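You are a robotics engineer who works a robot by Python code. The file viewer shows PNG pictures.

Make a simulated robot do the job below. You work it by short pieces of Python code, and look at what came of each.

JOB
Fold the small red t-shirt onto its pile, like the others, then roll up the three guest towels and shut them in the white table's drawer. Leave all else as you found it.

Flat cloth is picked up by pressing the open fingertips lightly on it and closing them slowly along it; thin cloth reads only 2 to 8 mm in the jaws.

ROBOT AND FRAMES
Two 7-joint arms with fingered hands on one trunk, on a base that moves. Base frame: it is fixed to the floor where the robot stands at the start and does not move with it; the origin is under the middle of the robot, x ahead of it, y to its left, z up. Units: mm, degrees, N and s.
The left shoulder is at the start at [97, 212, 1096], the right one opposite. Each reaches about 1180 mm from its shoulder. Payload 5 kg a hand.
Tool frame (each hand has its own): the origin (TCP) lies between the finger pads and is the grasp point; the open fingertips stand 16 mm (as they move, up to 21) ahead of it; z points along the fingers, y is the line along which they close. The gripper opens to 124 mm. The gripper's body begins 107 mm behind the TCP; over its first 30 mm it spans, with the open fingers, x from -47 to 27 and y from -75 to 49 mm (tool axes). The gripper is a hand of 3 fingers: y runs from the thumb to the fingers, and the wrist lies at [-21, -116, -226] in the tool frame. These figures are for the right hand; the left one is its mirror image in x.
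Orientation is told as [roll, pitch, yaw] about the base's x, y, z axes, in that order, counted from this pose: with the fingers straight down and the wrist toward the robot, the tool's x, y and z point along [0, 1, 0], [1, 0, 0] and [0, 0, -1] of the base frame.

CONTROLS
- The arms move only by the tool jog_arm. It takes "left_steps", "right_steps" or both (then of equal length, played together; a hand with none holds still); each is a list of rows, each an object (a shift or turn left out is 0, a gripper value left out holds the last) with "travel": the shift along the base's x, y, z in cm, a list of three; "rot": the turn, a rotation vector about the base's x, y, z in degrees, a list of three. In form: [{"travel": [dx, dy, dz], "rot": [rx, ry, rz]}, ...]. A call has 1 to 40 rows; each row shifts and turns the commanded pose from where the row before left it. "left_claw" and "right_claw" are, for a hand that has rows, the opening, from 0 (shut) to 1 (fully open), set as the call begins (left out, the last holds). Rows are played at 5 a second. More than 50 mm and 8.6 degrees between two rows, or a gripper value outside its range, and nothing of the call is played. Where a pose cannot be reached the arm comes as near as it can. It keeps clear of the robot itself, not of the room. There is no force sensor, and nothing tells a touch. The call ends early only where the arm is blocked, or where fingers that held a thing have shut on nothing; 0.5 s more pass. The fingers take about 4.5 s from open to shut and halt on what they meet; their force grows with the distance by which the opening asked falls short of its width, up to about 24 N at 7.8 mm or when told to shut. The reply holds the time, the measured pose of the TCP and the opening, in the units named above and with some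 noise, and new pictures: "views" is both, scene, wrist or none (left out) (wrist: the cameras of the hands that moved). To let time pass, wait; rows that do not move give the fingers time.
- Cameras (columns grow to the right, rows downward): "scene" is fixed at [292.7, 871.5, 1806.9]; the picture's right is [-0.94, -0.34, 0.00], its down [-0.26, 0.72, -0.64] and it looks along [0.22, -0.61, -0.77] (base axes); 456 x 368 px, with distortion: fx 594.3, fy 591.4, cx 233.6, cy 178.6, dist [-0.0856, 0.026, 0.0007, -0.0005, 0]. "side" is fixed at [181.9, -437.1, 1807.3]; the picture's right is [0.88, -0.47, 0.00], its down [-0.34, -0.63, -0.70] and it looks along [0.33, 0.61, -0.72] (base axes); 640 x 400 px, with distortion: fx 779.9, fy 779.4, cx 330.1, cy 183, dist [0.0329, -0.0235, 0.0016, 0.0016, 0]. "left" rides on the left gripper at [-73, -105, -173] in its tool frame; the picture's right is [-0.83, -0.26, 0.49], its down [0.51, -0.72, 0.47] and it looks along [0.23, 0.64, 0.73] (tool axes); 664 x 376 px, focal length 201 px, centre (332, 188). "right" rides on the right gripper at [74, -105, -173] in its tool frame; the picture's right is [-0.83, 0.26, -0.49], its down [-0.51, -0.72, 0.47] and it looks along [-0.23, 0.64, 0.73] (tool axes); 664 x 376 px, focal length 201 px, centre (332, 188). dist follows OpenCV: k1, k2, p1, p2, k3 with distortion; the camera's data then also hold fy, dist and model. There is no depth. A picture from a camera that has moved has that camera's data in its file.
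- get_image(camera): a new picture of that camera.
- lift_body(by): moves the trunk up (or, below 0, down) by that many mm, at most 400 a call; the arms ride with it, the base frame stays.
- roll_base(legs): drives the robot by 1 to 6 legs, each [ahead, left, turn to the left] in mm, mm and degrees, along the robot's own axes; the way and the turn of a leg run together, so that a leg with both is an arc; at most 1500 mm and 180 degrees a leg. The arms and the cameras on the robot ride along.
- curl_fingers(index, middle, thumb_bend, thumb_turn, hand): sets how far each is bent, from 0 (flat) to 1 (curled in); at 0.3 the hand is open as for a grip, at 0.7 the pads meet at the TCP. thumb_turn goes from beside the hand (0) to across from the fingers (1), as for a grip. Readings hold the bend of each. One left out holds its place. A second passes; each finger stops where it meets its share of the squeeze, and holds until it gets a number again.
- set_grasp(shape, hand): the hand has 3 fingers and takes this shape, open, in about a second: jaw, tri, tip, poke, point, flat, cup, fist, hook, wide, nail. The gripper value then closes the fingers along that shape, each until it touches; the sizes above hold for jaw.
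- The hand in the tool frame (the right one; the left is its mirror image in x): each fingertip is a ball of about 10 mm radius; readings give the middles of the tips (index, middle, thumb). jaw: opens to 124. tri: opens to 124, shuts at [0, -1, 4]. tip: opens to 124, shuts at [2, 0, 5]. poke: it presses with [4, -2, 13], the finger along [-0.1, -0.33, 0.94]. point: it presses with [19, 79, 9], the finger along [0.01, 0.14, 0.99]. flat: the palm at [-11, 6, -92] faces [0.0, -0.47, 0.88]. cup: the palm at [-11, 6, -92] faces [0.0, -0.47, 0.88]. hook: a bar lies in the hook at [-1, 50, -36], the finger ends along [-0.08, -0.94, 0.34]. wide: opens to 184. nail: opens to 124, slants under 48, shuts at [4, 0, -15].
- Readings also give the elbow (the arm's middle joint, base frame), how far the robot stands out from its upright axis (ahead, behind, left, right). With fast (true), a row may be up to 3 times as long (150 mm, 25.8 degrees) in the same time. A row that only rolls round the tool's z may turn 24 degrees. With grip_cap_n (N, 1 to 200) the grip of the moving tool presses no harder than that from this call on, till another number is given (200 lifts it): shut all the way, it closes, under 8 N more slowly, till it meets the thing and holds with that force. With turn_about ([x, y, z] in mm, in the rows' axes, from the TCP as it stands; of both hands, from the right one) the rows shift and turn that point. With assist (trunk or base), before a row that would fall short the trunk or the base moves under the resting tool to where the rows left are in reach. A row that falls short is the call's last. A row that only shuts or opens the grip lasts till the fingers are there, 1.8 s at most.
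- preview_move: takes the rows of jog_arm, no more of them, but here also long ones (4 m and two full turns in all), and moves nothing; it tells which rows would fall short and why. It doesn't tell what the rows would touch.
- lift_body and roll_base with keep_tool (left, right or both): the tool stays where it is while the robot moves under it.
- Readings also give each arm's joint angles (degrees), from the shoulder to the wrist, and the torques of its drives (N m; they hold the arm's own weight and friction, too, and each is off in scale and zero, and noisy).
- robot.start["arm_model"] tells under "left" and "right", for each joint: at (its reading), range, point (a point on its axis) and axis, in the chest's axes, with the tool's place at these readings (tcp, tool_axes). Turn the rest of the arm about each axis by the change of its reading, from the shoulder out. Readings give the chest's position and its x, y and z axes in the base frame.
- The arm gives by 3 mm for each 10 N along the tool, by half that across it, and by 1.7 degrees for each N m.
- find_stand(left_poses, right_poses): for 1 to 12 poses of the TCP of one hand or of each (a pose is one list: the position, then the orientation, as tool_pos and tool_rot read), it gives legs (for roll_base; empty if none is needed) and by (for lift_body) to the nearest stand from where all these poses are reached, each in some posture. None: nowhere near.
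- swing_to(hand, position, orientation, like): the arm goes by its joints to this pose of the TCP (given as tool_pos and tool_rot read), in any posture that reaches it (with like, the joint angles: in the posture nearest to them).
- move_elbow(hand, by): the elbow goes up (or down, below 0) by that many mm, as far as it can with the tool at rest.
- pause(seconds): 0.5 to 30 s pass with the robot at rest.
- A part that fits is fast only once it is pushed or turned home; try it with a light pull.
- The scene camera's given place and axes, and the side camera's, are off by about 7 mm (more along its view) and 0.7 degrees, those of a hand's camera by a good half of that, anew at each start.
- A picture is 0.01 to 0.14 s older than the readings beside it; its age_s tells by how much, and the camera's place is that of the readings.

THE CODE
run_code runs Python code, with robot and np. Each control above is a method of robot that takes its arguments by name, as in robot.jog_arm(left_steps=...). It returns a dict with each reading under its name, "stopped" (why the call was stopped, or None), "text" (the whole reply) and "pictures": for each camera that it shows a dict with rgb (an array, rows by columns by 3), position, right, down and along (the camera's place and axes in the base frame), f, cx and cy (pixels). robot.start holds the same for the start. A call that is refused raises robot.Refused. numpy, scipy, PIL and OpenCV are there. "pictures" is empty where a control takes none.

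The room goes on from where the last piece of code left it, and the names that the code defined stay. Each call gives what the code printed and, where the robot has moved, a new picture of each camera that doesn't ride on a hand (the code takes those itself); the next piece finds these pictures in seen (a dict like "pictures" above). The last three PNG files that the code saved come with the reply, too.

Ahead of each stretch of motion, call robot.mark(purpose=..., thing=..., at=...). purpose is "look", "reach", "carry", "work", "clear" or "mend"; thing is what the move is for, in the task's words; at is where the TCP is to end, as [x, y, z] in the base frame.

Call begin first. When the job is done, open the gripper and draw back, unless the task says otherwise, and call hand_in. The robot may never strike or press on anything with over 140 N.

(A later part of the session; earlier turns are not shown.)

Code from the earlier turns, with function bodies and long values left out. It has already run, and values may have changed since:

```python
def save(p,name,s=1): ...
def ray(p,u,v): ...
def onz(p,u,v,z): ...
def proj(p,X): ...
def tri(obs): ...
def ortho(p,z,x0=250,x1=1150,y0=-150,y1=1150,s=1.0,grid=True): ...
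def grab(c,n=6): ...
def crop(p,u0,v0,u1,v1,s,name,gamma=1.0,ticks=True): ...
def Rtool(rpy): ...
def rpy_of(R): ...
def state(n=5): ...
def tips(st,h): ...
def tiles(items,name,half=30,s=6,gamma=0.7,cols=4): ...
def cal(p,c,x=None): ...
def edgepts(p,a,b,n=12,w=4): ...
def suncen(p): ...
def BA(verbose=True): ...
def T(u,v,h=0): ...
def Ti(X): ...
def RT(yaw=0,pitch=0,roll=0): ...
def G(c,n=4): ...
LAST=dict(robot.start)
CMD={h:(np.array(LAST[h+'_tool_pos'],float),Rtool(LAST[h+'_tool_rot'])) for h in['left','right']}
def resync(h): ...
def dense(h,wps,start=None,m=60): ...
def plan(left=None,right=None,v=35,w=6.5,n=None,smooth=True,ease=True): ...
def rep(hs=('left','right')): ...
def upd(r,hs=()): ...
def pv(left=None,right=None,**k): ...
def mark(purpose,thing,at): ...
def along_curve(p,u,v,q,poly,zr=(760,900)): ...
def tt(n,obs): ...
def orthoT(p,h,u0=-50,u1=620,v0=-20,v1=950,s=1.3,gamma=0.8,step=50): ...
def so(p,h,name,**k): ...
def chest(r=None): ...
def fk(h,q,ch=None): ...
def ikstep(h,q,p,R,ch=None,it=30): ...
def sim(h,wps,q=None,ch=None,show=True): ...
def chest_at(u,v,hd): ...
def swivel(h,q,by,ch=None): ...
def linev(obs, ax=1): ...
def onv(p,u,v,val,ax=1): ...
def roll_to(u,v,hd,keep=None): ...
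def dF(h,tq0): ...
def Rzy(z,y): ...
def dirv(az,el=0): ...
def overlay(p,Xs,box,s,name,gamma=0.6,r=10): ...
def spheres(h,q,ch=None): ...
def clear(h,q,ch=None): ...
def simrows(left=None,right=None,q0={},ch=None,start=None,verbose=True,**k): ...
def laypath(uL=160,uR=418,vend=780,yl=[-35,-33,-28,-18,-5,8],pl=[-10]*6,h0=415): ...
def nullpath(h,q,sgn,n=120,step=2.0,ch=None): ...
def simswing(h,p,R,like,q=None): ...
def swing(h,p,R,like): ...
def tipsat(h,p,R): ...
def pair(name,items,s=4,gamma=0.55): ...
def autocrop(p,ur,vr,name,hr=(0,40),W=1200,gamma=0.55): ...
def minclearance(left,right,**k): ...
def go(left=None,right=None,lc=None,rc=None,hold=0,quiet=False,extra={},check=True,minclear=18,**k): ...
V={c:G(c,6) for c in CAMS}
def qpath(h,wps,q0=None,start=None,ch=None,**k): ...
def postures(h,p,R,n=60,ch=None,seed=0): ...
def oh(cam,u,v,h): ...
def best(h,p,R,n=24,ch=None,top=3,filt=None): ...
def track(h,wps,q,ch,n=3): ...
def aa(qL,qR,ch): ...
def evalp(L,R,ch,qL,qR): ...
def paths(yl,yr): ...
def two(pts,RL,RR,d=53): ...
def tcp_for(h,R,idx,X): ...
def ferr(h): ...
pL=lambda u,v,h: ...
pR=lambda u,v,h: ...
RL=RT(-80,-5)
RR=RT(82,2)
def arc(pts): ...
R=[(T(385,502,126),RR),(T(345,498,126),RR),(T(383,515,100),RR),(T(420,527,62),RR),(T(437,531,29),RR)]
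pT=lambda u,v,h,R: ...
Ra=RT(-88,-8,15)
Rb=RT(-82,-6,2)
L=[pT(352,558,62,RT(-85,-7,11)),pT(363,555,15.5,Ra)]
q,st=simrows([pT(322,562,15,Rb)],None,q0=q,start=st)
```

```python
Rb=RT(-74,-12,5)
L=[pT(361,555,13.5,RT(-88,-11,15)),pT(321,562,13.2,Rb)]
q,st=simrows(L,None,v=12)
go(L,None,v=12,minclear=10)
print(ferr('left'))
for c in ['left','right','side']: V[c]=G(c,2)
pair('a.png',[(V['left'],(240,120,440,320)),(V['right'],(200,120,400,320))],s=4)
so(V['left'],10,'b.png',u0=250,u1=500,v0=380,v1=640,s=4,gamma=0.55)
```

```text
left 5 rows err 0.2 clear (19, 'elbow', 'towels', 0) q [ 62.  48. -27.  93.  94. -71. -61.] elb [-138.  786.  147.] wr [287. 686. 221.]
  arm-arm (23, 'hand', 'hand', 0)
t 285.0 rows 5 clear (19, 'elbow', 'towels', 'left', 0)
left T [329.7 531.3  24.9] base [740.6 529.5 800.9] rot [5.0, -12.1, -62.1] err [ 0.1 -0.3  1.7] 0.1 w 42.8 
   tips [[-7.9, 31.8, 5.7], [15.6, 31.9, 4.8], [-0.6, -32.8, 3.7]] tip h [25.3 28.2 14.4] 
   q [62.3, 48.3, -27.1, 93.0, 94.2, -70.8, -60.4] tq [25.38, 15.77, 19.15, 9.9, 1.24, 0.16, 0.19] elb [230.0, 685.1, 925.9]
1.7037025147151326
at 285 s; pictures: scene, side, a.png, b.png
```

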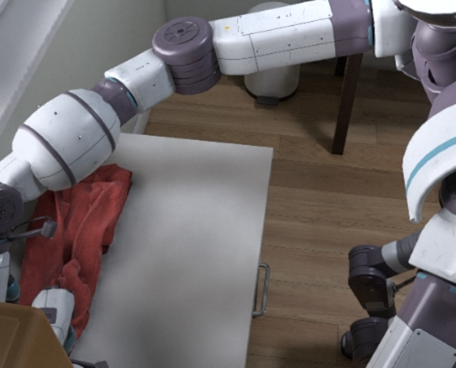

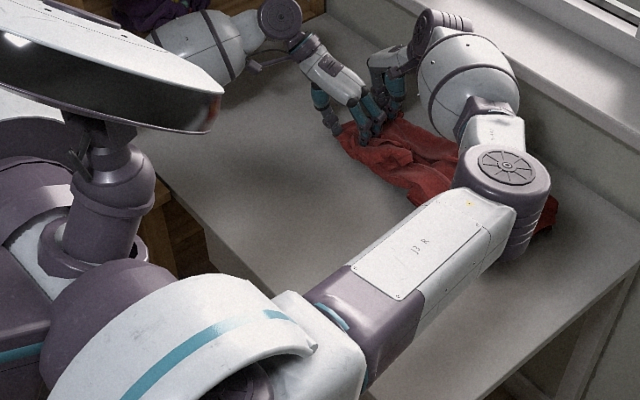

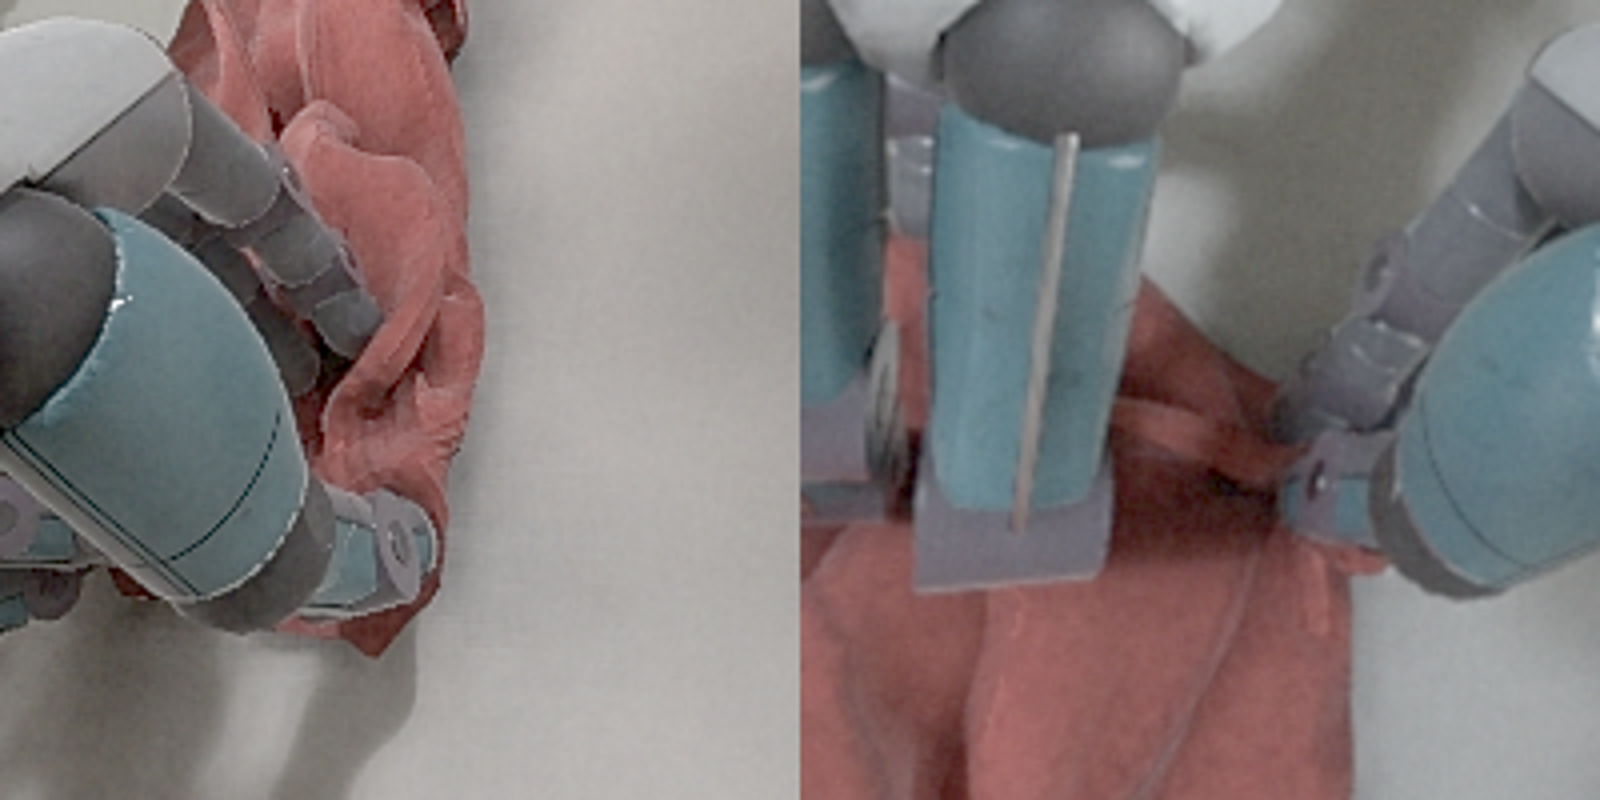

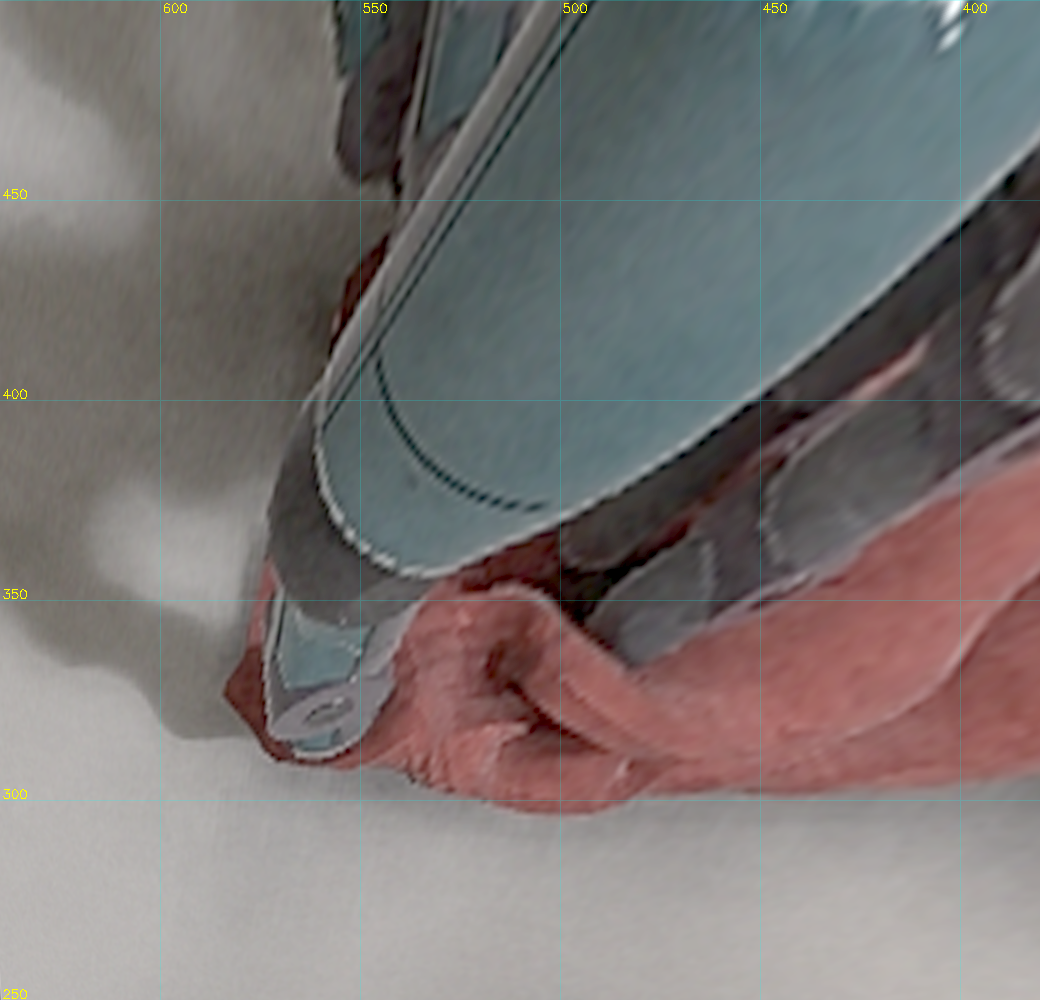

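```python
RL=RT(-82,-7.5)
mark('mend','small red t-shirt: pinch near shoulder anew',T(328,513,20))
go([pT(322,562,12.3,RL)],None,n=2,minclear=10)
e=ferr('left');print(e)
p0=CMD['left'][0];th=Ti(tips(LAST,'left'))[2,2];print('thumb h',th)
if th<16:
    go([(p0+RL[:,1]*17*np.array([1,1,0])+[0,0,0.5],RL)],None,lc=0,n=8,hold=2,ease=False,minclear=10)
for c in ['left','right','side']: V[c]=G(c,2)
pair('a.png',[(V['left'],(240,120,440,320)),(V['right'],(200,120,400,320))],s=4)
autocrop(V['side'],(280,500),(380,620),'b.png',hr=(0,70))
```

```text
t 286.2 rows 2 clear (30, 'elbow', 'towels', 'left', 0)
left T [326.5 530.2  22.2] base [737.7 527.8 798.2] rot [0.2, -7.4, -70.2] err [-0.5 -0.3  2. ] 0.2 w 44.3 
   tips [[-7.9, 31.8, 5.7], [15.6, 31.9, 4.8], [-0.8, -34.4, 4.6]] tip h [20.6 21.6 13.2] 
   q [68.8, 45.8, -31.8, 87.3, 95.1, -81.7, -63.9] tq [28.55, 13.41, 18.95, 8.89, 1.14, 0.15, 0.11] elb [270.9, 679.0, 937.0]
1.9503949080992697
thumb h 13.20500265945293
t 288.5 rows 10 clear (32, 'elbow', 'towels', 'left', 7)
left T [328.6 513.1  22.1] base [743.2 511.5 798.1] rot [0.1, -7.5, -70.1] err [-0.7 -0.7  1.4] 0.1 w 0.0 
   tips [[-7.0, 4.2, 4.9], [16.0, 4.0, 4.2], [2.1, -15.7, 3.3]] tip h [17.8 18.5 16.8] 
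   q [69.1, 44.7, -32.3, 88.1, 94.1, -81.2, -62.5] tq [28.61, 12.62, 19.07, 9.97, 1.19, 0.35, 0.08] elb [277.1, 673.0, 933.1]
at 289 s; pictures: scene, side, a.png, b.png
```

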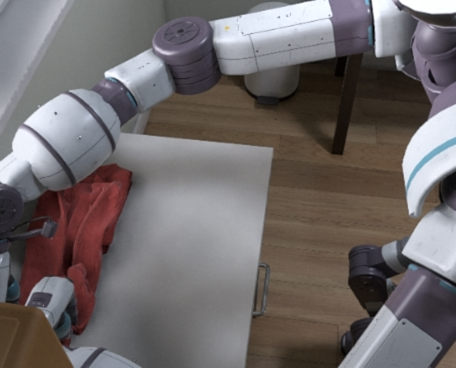

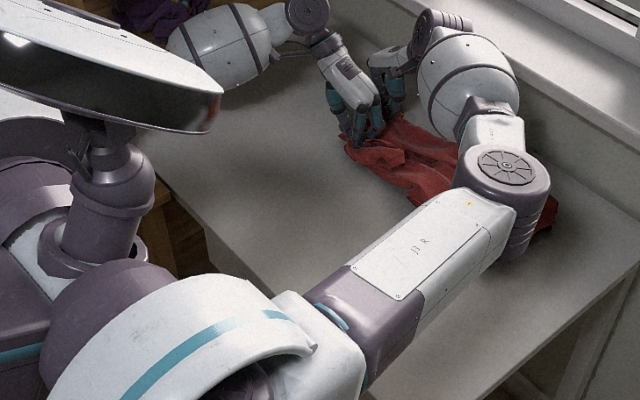

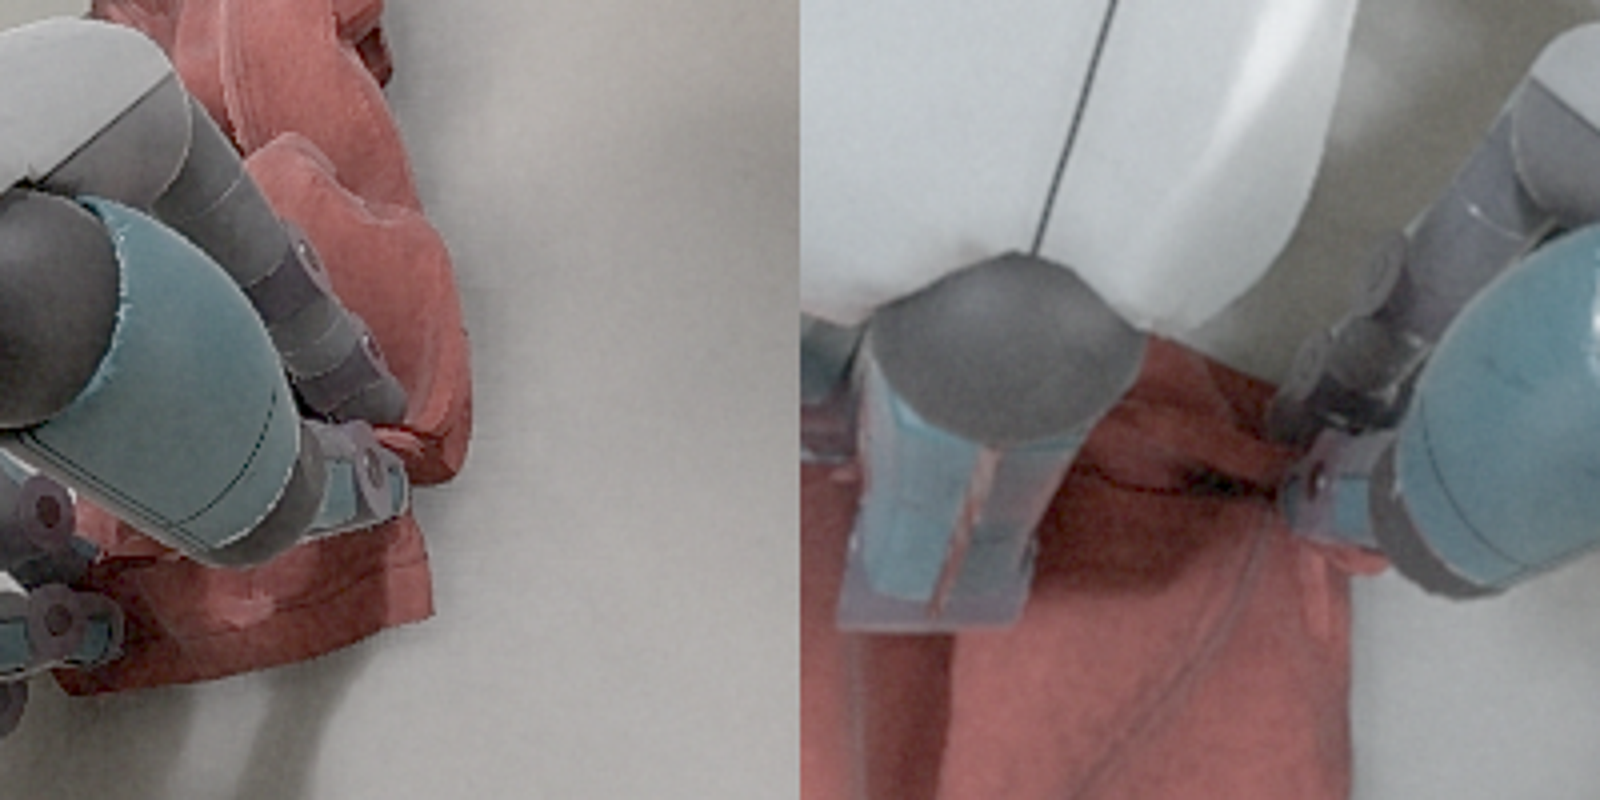

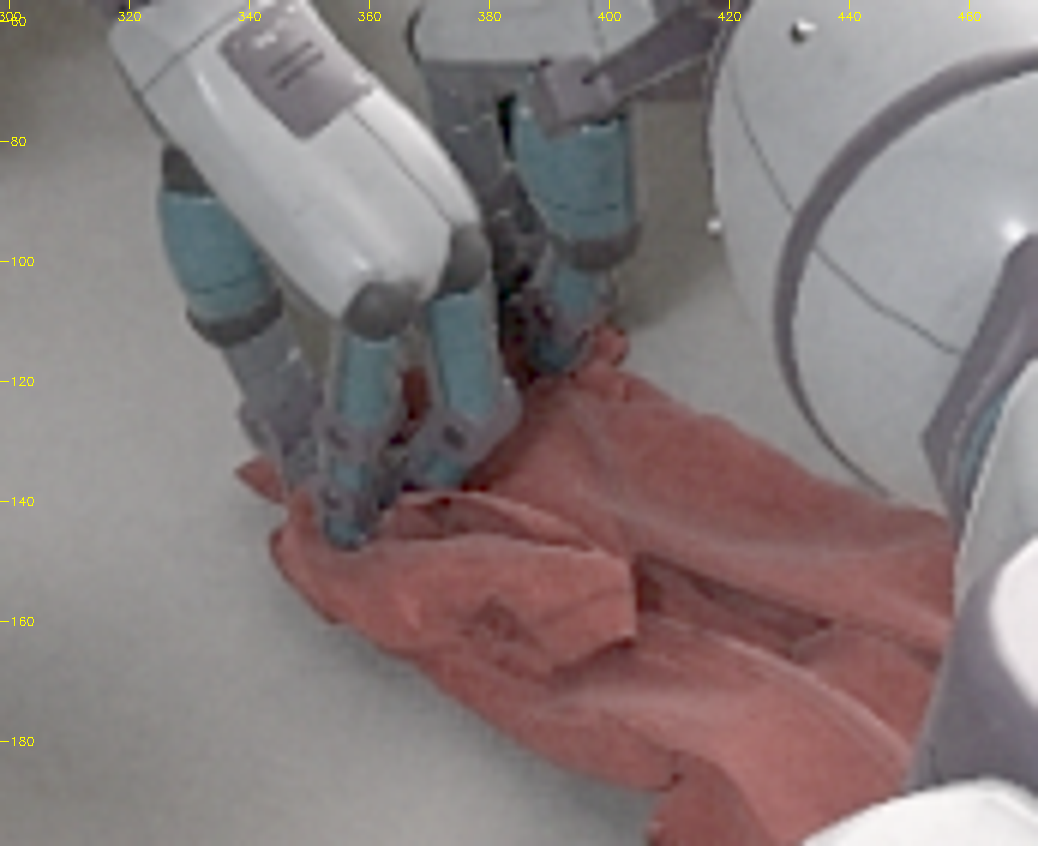

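```python
mark('work','small red t-shirt: fold neck half over the hem',T(447,186,93))
go([(T(330,508,62),RL)],[(T(438,526,66),RR)],v=20)
for c in ['left','right','side']: V[c]=G(c,2)
pair('a.png',[(V['left'],(240,120,440,320)),(V['right'],(200,120,400,320))],s=4)
autocrop(V['side'],(280,500),(380,620),'b.png',hr=(0,90))
```

```text
t 290.1 rows 4 clear (34, 'elbow', 'towels', 'left', 0)
left T [329.7 507.8  62.5] base [745.4 506.5 838.5] rot [0.1, -7.5, -70.0] err [-0.2 -0.3  0.5] 0.2 w 0.0 
   tips [[-5.2, 4.4, 5.6], [16.0, 4.0, 4.2], [2.1, -15.7, 3.3]] tip h [57.5 58.9 57.2] 
   q [71.4, 45.0, -31.7, 90.1, 94.8, -83.2, -59.0] tq [30.87, 12.28, 19.86, 9.84, 1.32, 0.53, 0.17] elb [285.9, 677.9, 944.9]
right T [437.7 527.   65. ] base [847.2 547.5 841. ] rot [-0.1, 2.2, 93.6] err [-0.5  0.9 -1. ] 0.3 w 0.0 
   tips [[10.3, 4.2, 4.8], [-15.3, 3.5, 3.0], [-1.0, -11.1, 4.3]] tip h [60.  61.9 61.1] 
   q [110.9, 0.1, -88.5, 53.5, 98.5, -54.4, -31.2] tq [68.87, -1.16, 19.81, 3.59, 0.55, 0.77, -0.2] elb [682.0, 44.9, 1111.0]
at 290 s; pictures: scene, side, a.png, b.png
```

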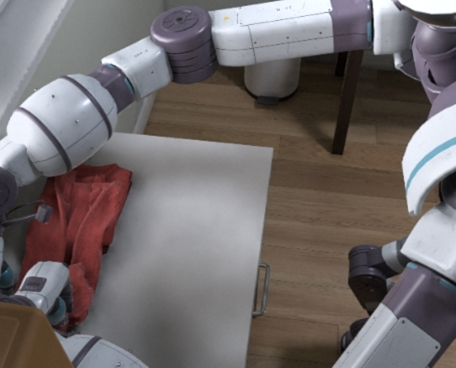

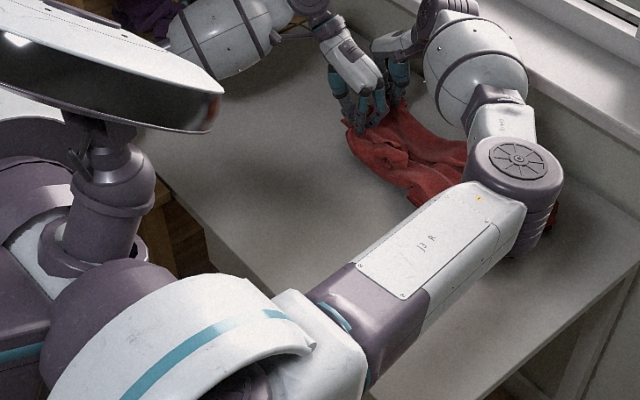

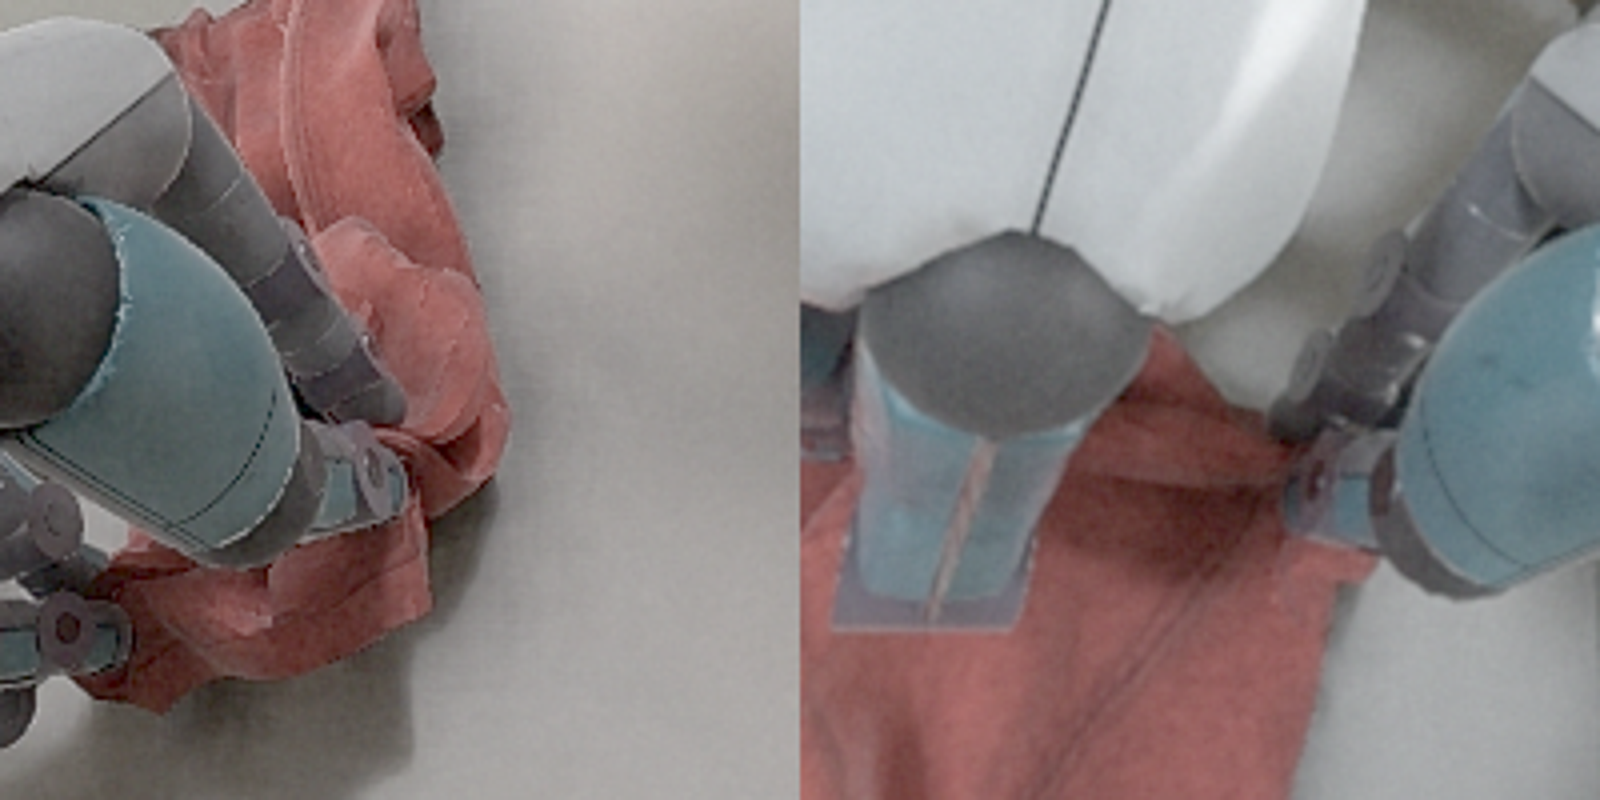

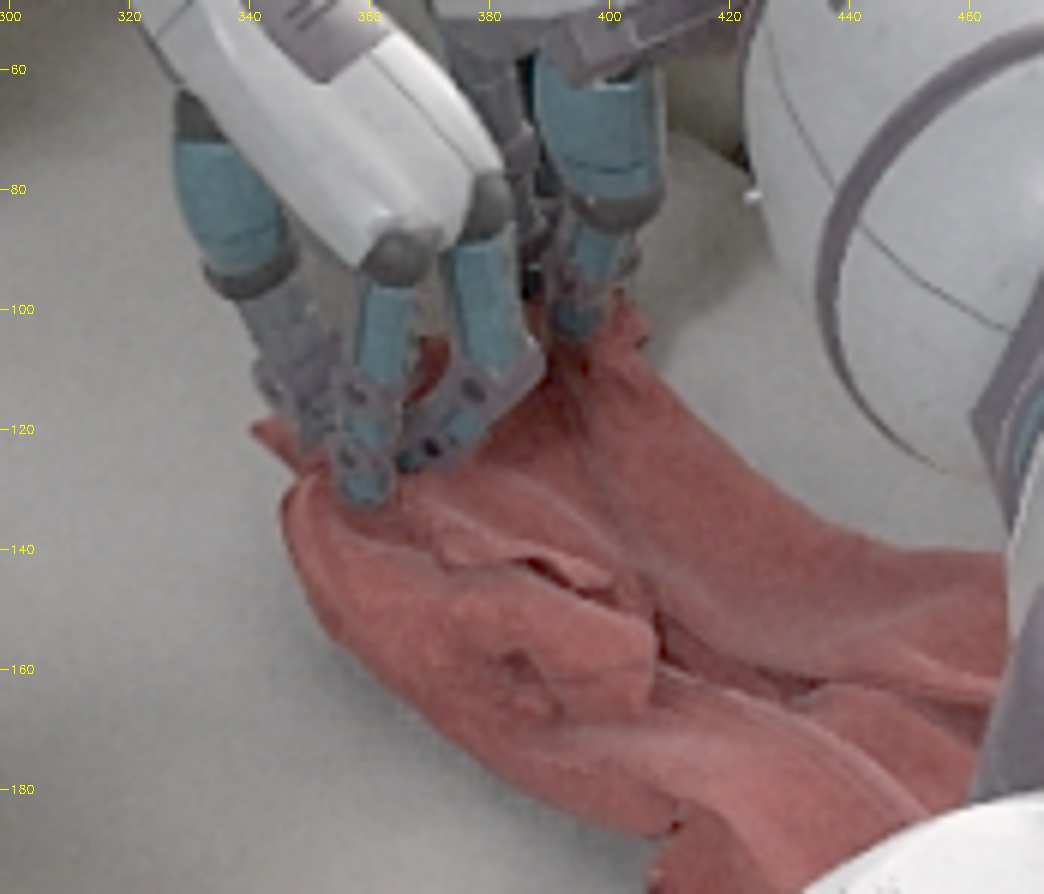

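```python
def arc(pts,dl=15):
    L=[];R=[]
    for v,h,du,pl,yr in pts:
        d=np.array([v-342,h-50]);d=d/np.linalg.norm(d)*dl
        L.append((T(329+du,v-d[0],h-d[1]),RT(-82,-7.5+pl*1.1)));R.append((T(437+du,v,h+1.5),RT(yr,2-pl)))
    return L,R
A2=[(505,122,2,0,82),(460,180,4,2,82),(395,217,6,5,81),(311,222,8,9,80),(235,186,9,14,80),(197,135,10,18,80)]
q,st=simrows(*arc(A2),v=28);simrows(*arc([(186,92,10,20,80)]),q0=q,start=st)
go(*arc(A2),v=28)
for c in ['left','right','side','scene']: V[c]=G(c,2)
autocrop(V['side'],(280,500),(120,420),'a.png',hr=(20,130))
so(V['left'],60,'b.png',u0=250,u1=530,v0=100,v1=450,s=3,gamma=0.6)
so(V['right'],45,'c.png',u0=250,u1=530,v0=80,v1=430,s=3,gamma=0.6)
```

```text
left 18 rows err 0.1 clear (47, 'elbow', 'towels', 0) q [ 92.  20. -54.  92.  73. -91. -25.] elb [ 85. 594. 213.] wr [351. 277. 372.]
right 18 rows err 0.2 clear (49, 'hand', 'sill', 0) q [103.  40. -74.  82. 113. -53. -49.] elb [  91. -253.  308.] wr [438.  22. 321.]
  arm-arm (18, 'hand', 'hand', 16)
left 2 rows err 0.0 clear (118, 'elbow', 'table', 1) q [ 91.  19. -57.  91.  70. -90. -26.] elb [ 82. 583. 201.] wr [352. 259. 335.]
right 2 rows err 0.0 clear (47, 'hand', 'sill', 1) q [ 99.  41. -72.  81. 115. -51. -55.] elb [  80. -257.  281.] wr [437.   5. 272.]
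  arm-arm (16, 'hand', 'hand', 1)
t 294.2 rows 18 clear (47, 'elbow', 'towels', 'left', 0)
left T [338.6 209.1 128.4] base [815.4 216.  904.4] rot [-0.2, 12.1, -70.2] err [-0.2 -0.9  1. ] 0.3 w 0.0 
   tips [[-5.2, 4.4, 5.6], [16.0, 4.0, 4.2], [2.1, -15.7, 3.3]] tip h [122.  123.4 128.5] 
   q [91.7, 20.3, -53.9, 92.3, 73.1, -91.3, -25.4] tq [36.84, -1.5, 19.92, 8.68, 0.75, 0.6, 0.12] elb [487.8, 538.9, 989.1]
right T [446.9 198.  135.5] base [923.7 227.4 911.5] rot [-0.2, -16.2, 91.9] err [-0.3  1.  -1. ] 0.3 w 0.0 
   tips [[10.3, 4.2, 4.8], [-15.3, 3.5, 3.0], [-1.0, -11.1, 4.3]] tip h [132.  133.6 128.3] 
   q [103.3, 40.2, -74.3, 82.3, 113.8, -52.1, -49.6] tq [62.5, 7.76, 23.81, 4.32, 0.72, 0.82, -0.24] elb [667.8, -286.9, 1085.0]
at 294 s; pictures: scene, side, a.png, b.png, c.png
```

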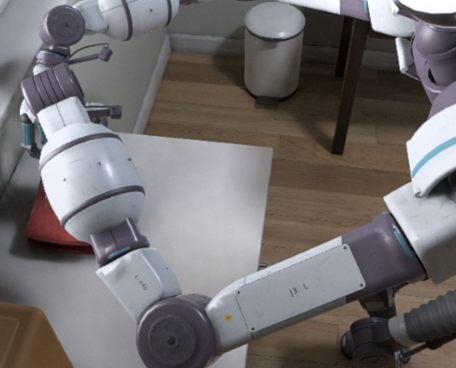

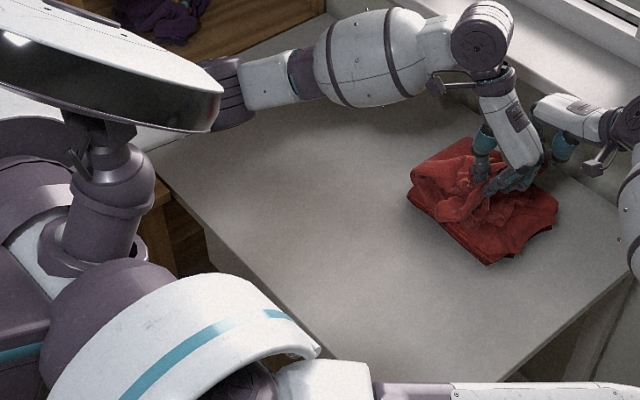

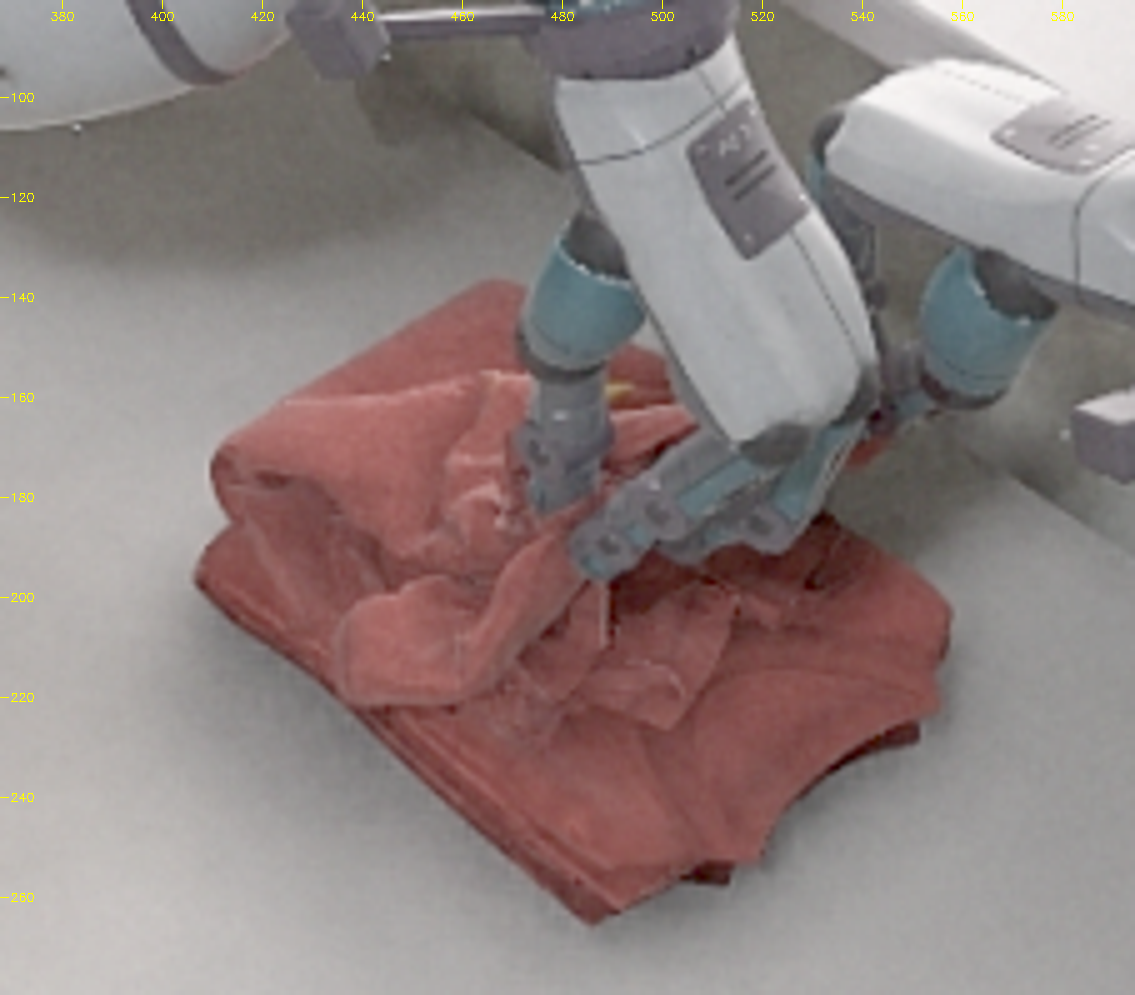

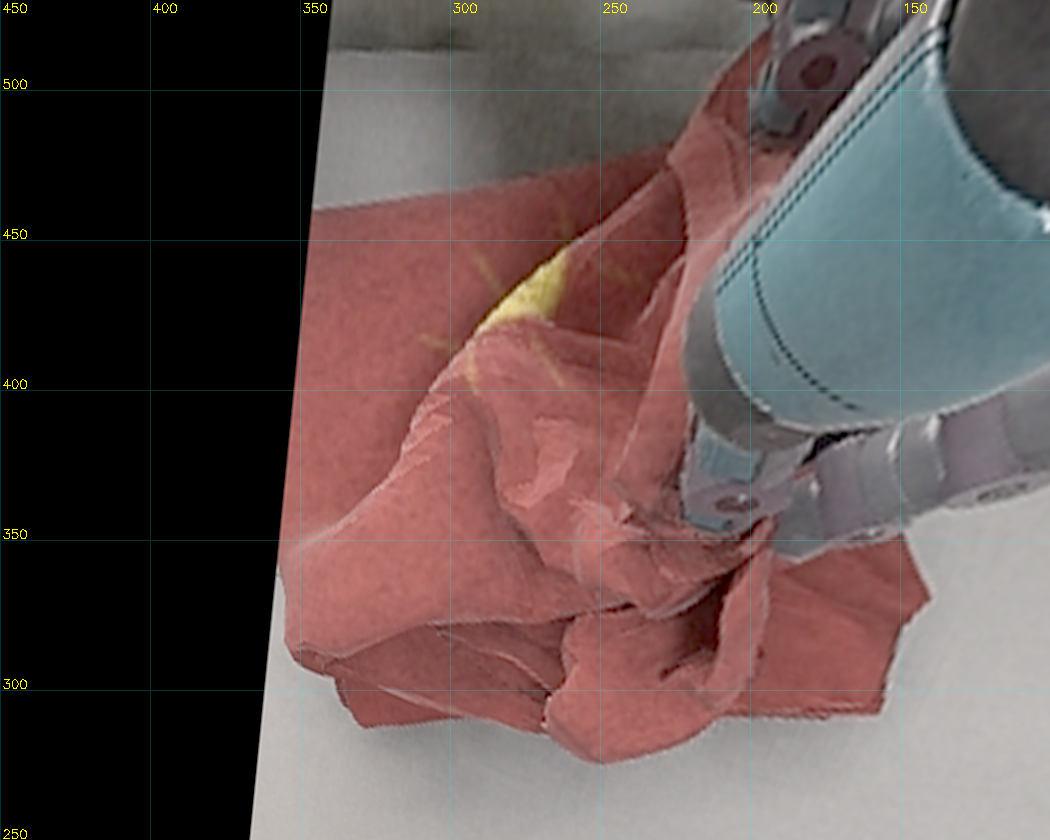

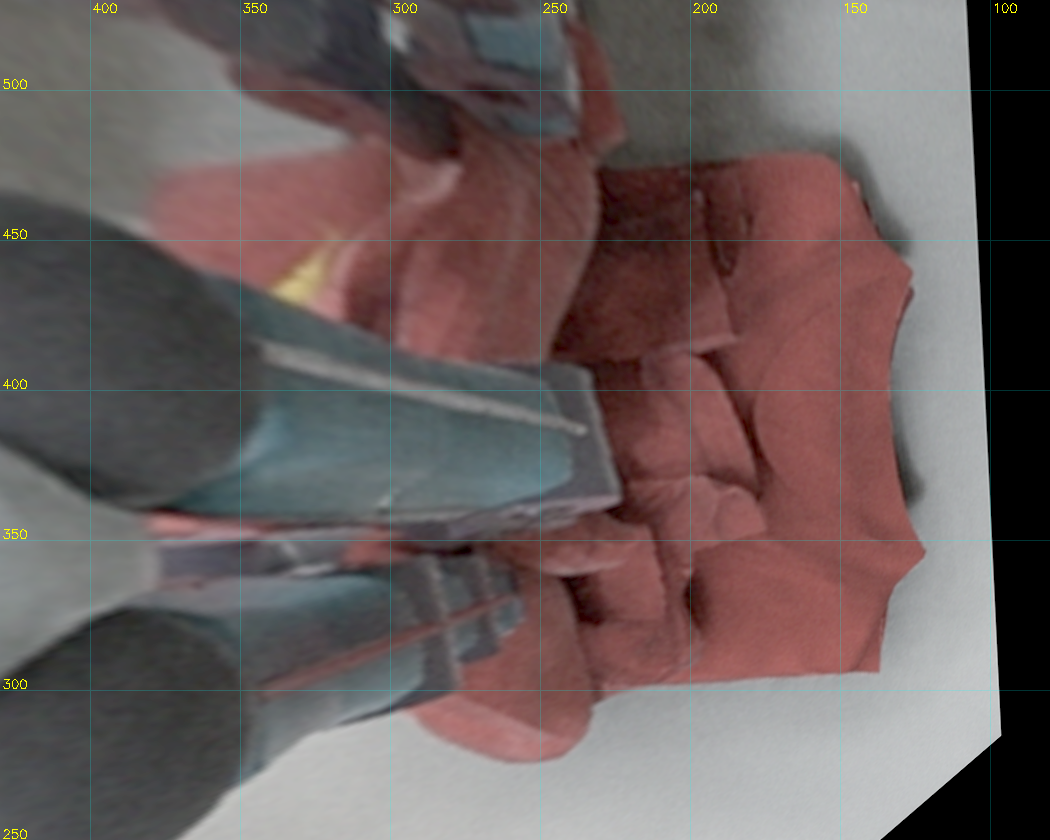

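```python
for c in ['left','right','side']: V[c]=G(c,6)
crop(V['left'],240,170,440,376,5,'a.png',0.6)
crop(V['side'],400,130,530,240,9,'b.png',0.6)
crop(V['right'],150,150,380,376,5,'c.png',0.6)
```

```text
at 294 s; pictures: a.png, b.png, c.png
```

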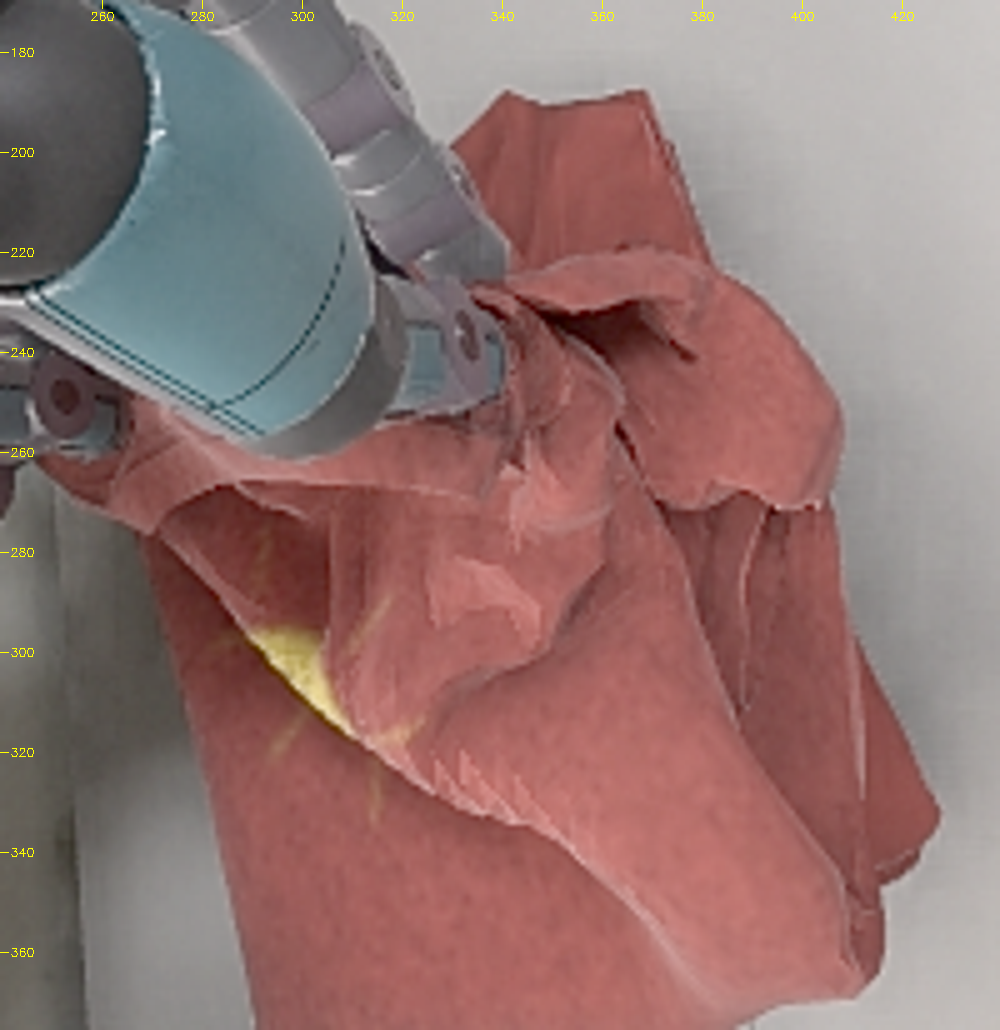

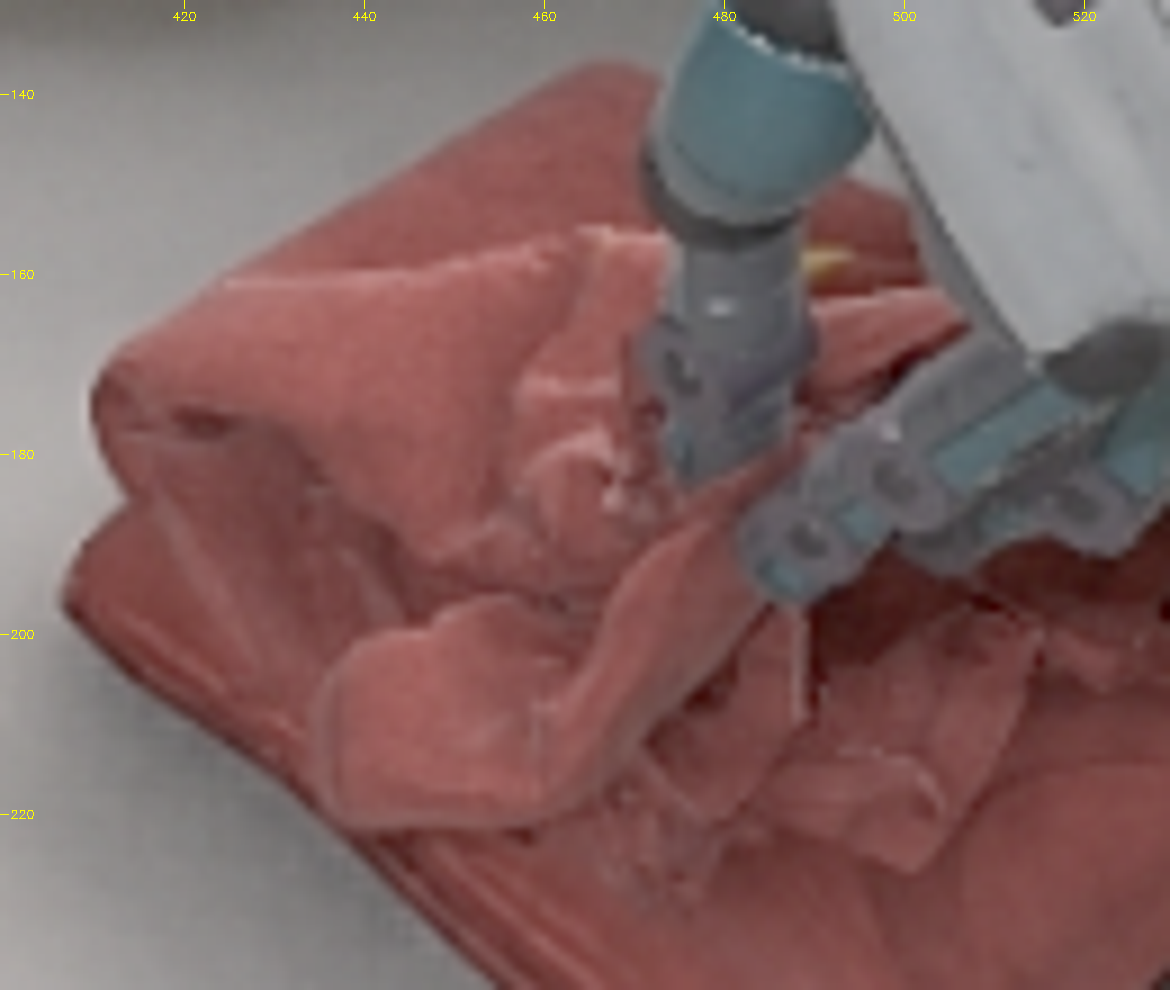

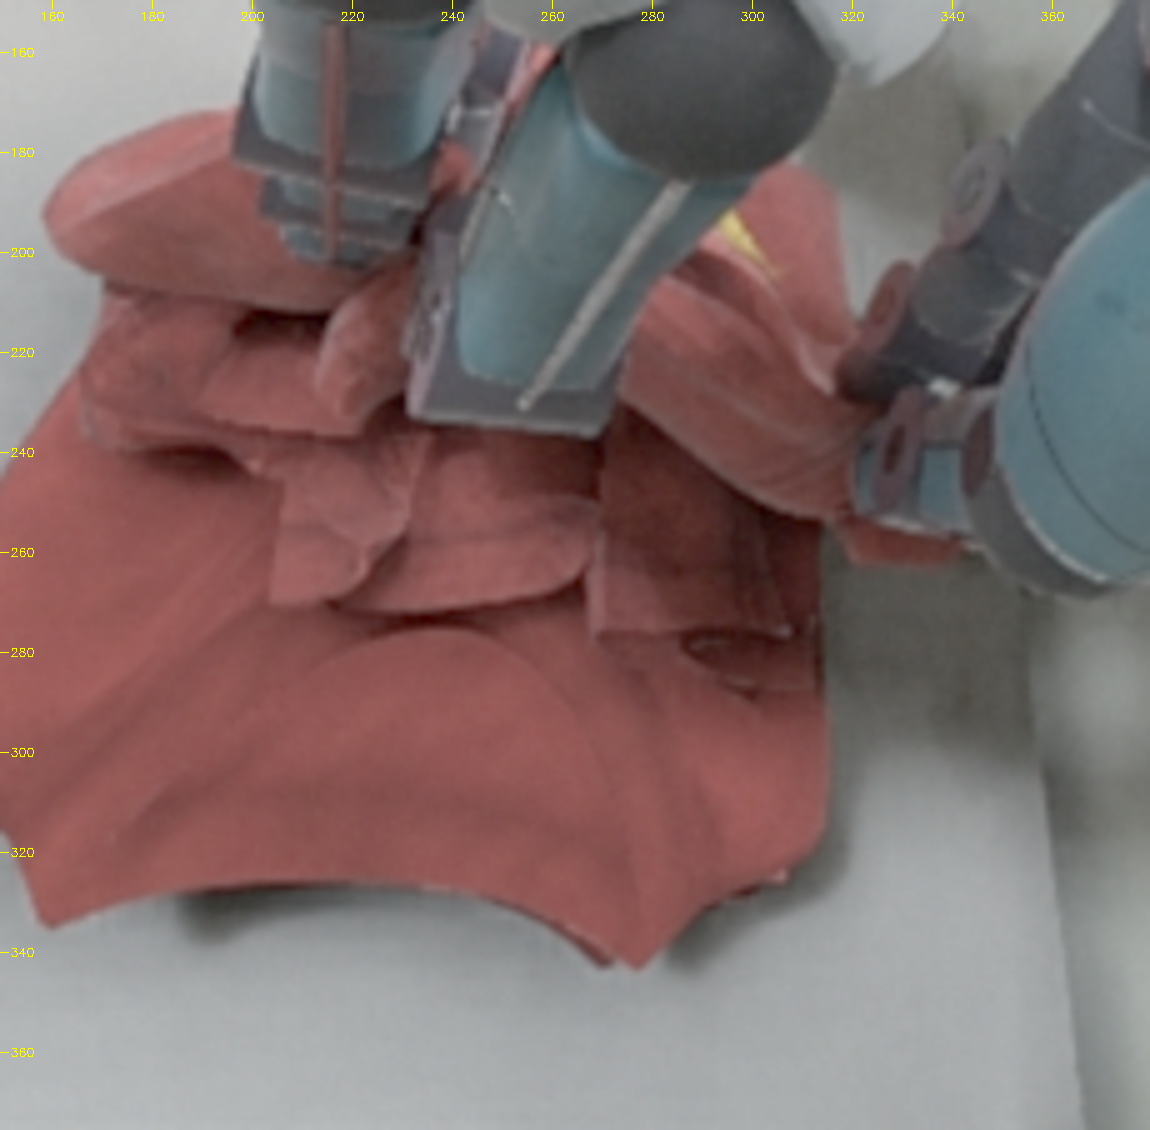

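```python
L=[(T(355,222,160),RT(-82,10,7)),(T(383,232,174),RT(-82,8,15))]
R=[(T(453,218,165),RT(80,-14)),(T(460,228,178),RT(82,-12))]
simrows(L,R,v=20)
mark('mend','small red t-shirt: swing the near sleeve back under',T(383,232,174))
go(L,R,v=20)
for c in ['left','right','side','scene']: V[c]=G(c,3)
crop(V['left'],240,170,440,376,5,'a.png',0.6)
crop(V['side'],400,110,570,250,7,'b.png',0.6)
crop(V['right'],150,150,380,376,5,'c.png',0.6)
```

```text
left 6 rows err 0.1 clear (132, 'elbow', 'table', 0) q [ 93.  24. -52.  97.  67. -85. -32.] elb [ 79. 622. 227.] wr [334. 309. 411.]
right 6 rows err 0.2 clear (59, 'hand', 'sill', 0) q [109.  35. -76.  78. 112. -57. -46.] elb [ 120. -217.  342.] wr [459.  66. 374.]
  arm-arm (18, 'hand', 'hand', 5)
t 295.9 rows 6 clear (59, 'hand', 'sill', 'right', 0)
left T [382.7 231.7 174.9] base [853.9 247.2 950.9] rot [14.8, 8.2, -70.1] err [-0.2 -0.3  0.9] 0.3 w 0.0 
   tips [[-5.2, 4.4, 5.6], [16.0, 4.0, 4.2], [2.1, -15.7, 3.3]] tip h [167.6 174.4 174.5] 
   q [93.2, 23.7, -51.8, 96.7, 67.3, -85.0, -32.1] tq [36.87, -0.87, 20.74, 7.59, 0.33, 1.13, 0.16] elb [477.9, 565.2, 1003.1]
right T [460.  228.7 176.7] base [930.2 260.1 952.7] rot [-0.1, -12.0, 93.6] err [-0.1  0.7 -1.3] 0.3 w 0.0 
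   tips [[10.3, 4.2, 4.8], [-15.3, 3.5, 3.0], [-1.0, -11.1, 4.3]] tip h [172.9 174.5 170.2] 
   q [109.3, 35.5, -76.5, 78.6, 112.3, -56.8, -45.7] tq [64.69, 5.61, 24.05, 5.25, 0.8, 0.98, -0.16] elb [689.0, -246.8, 1118.0]
at 296 s; pictures: scene, side, a.png, b.png, c.png
```

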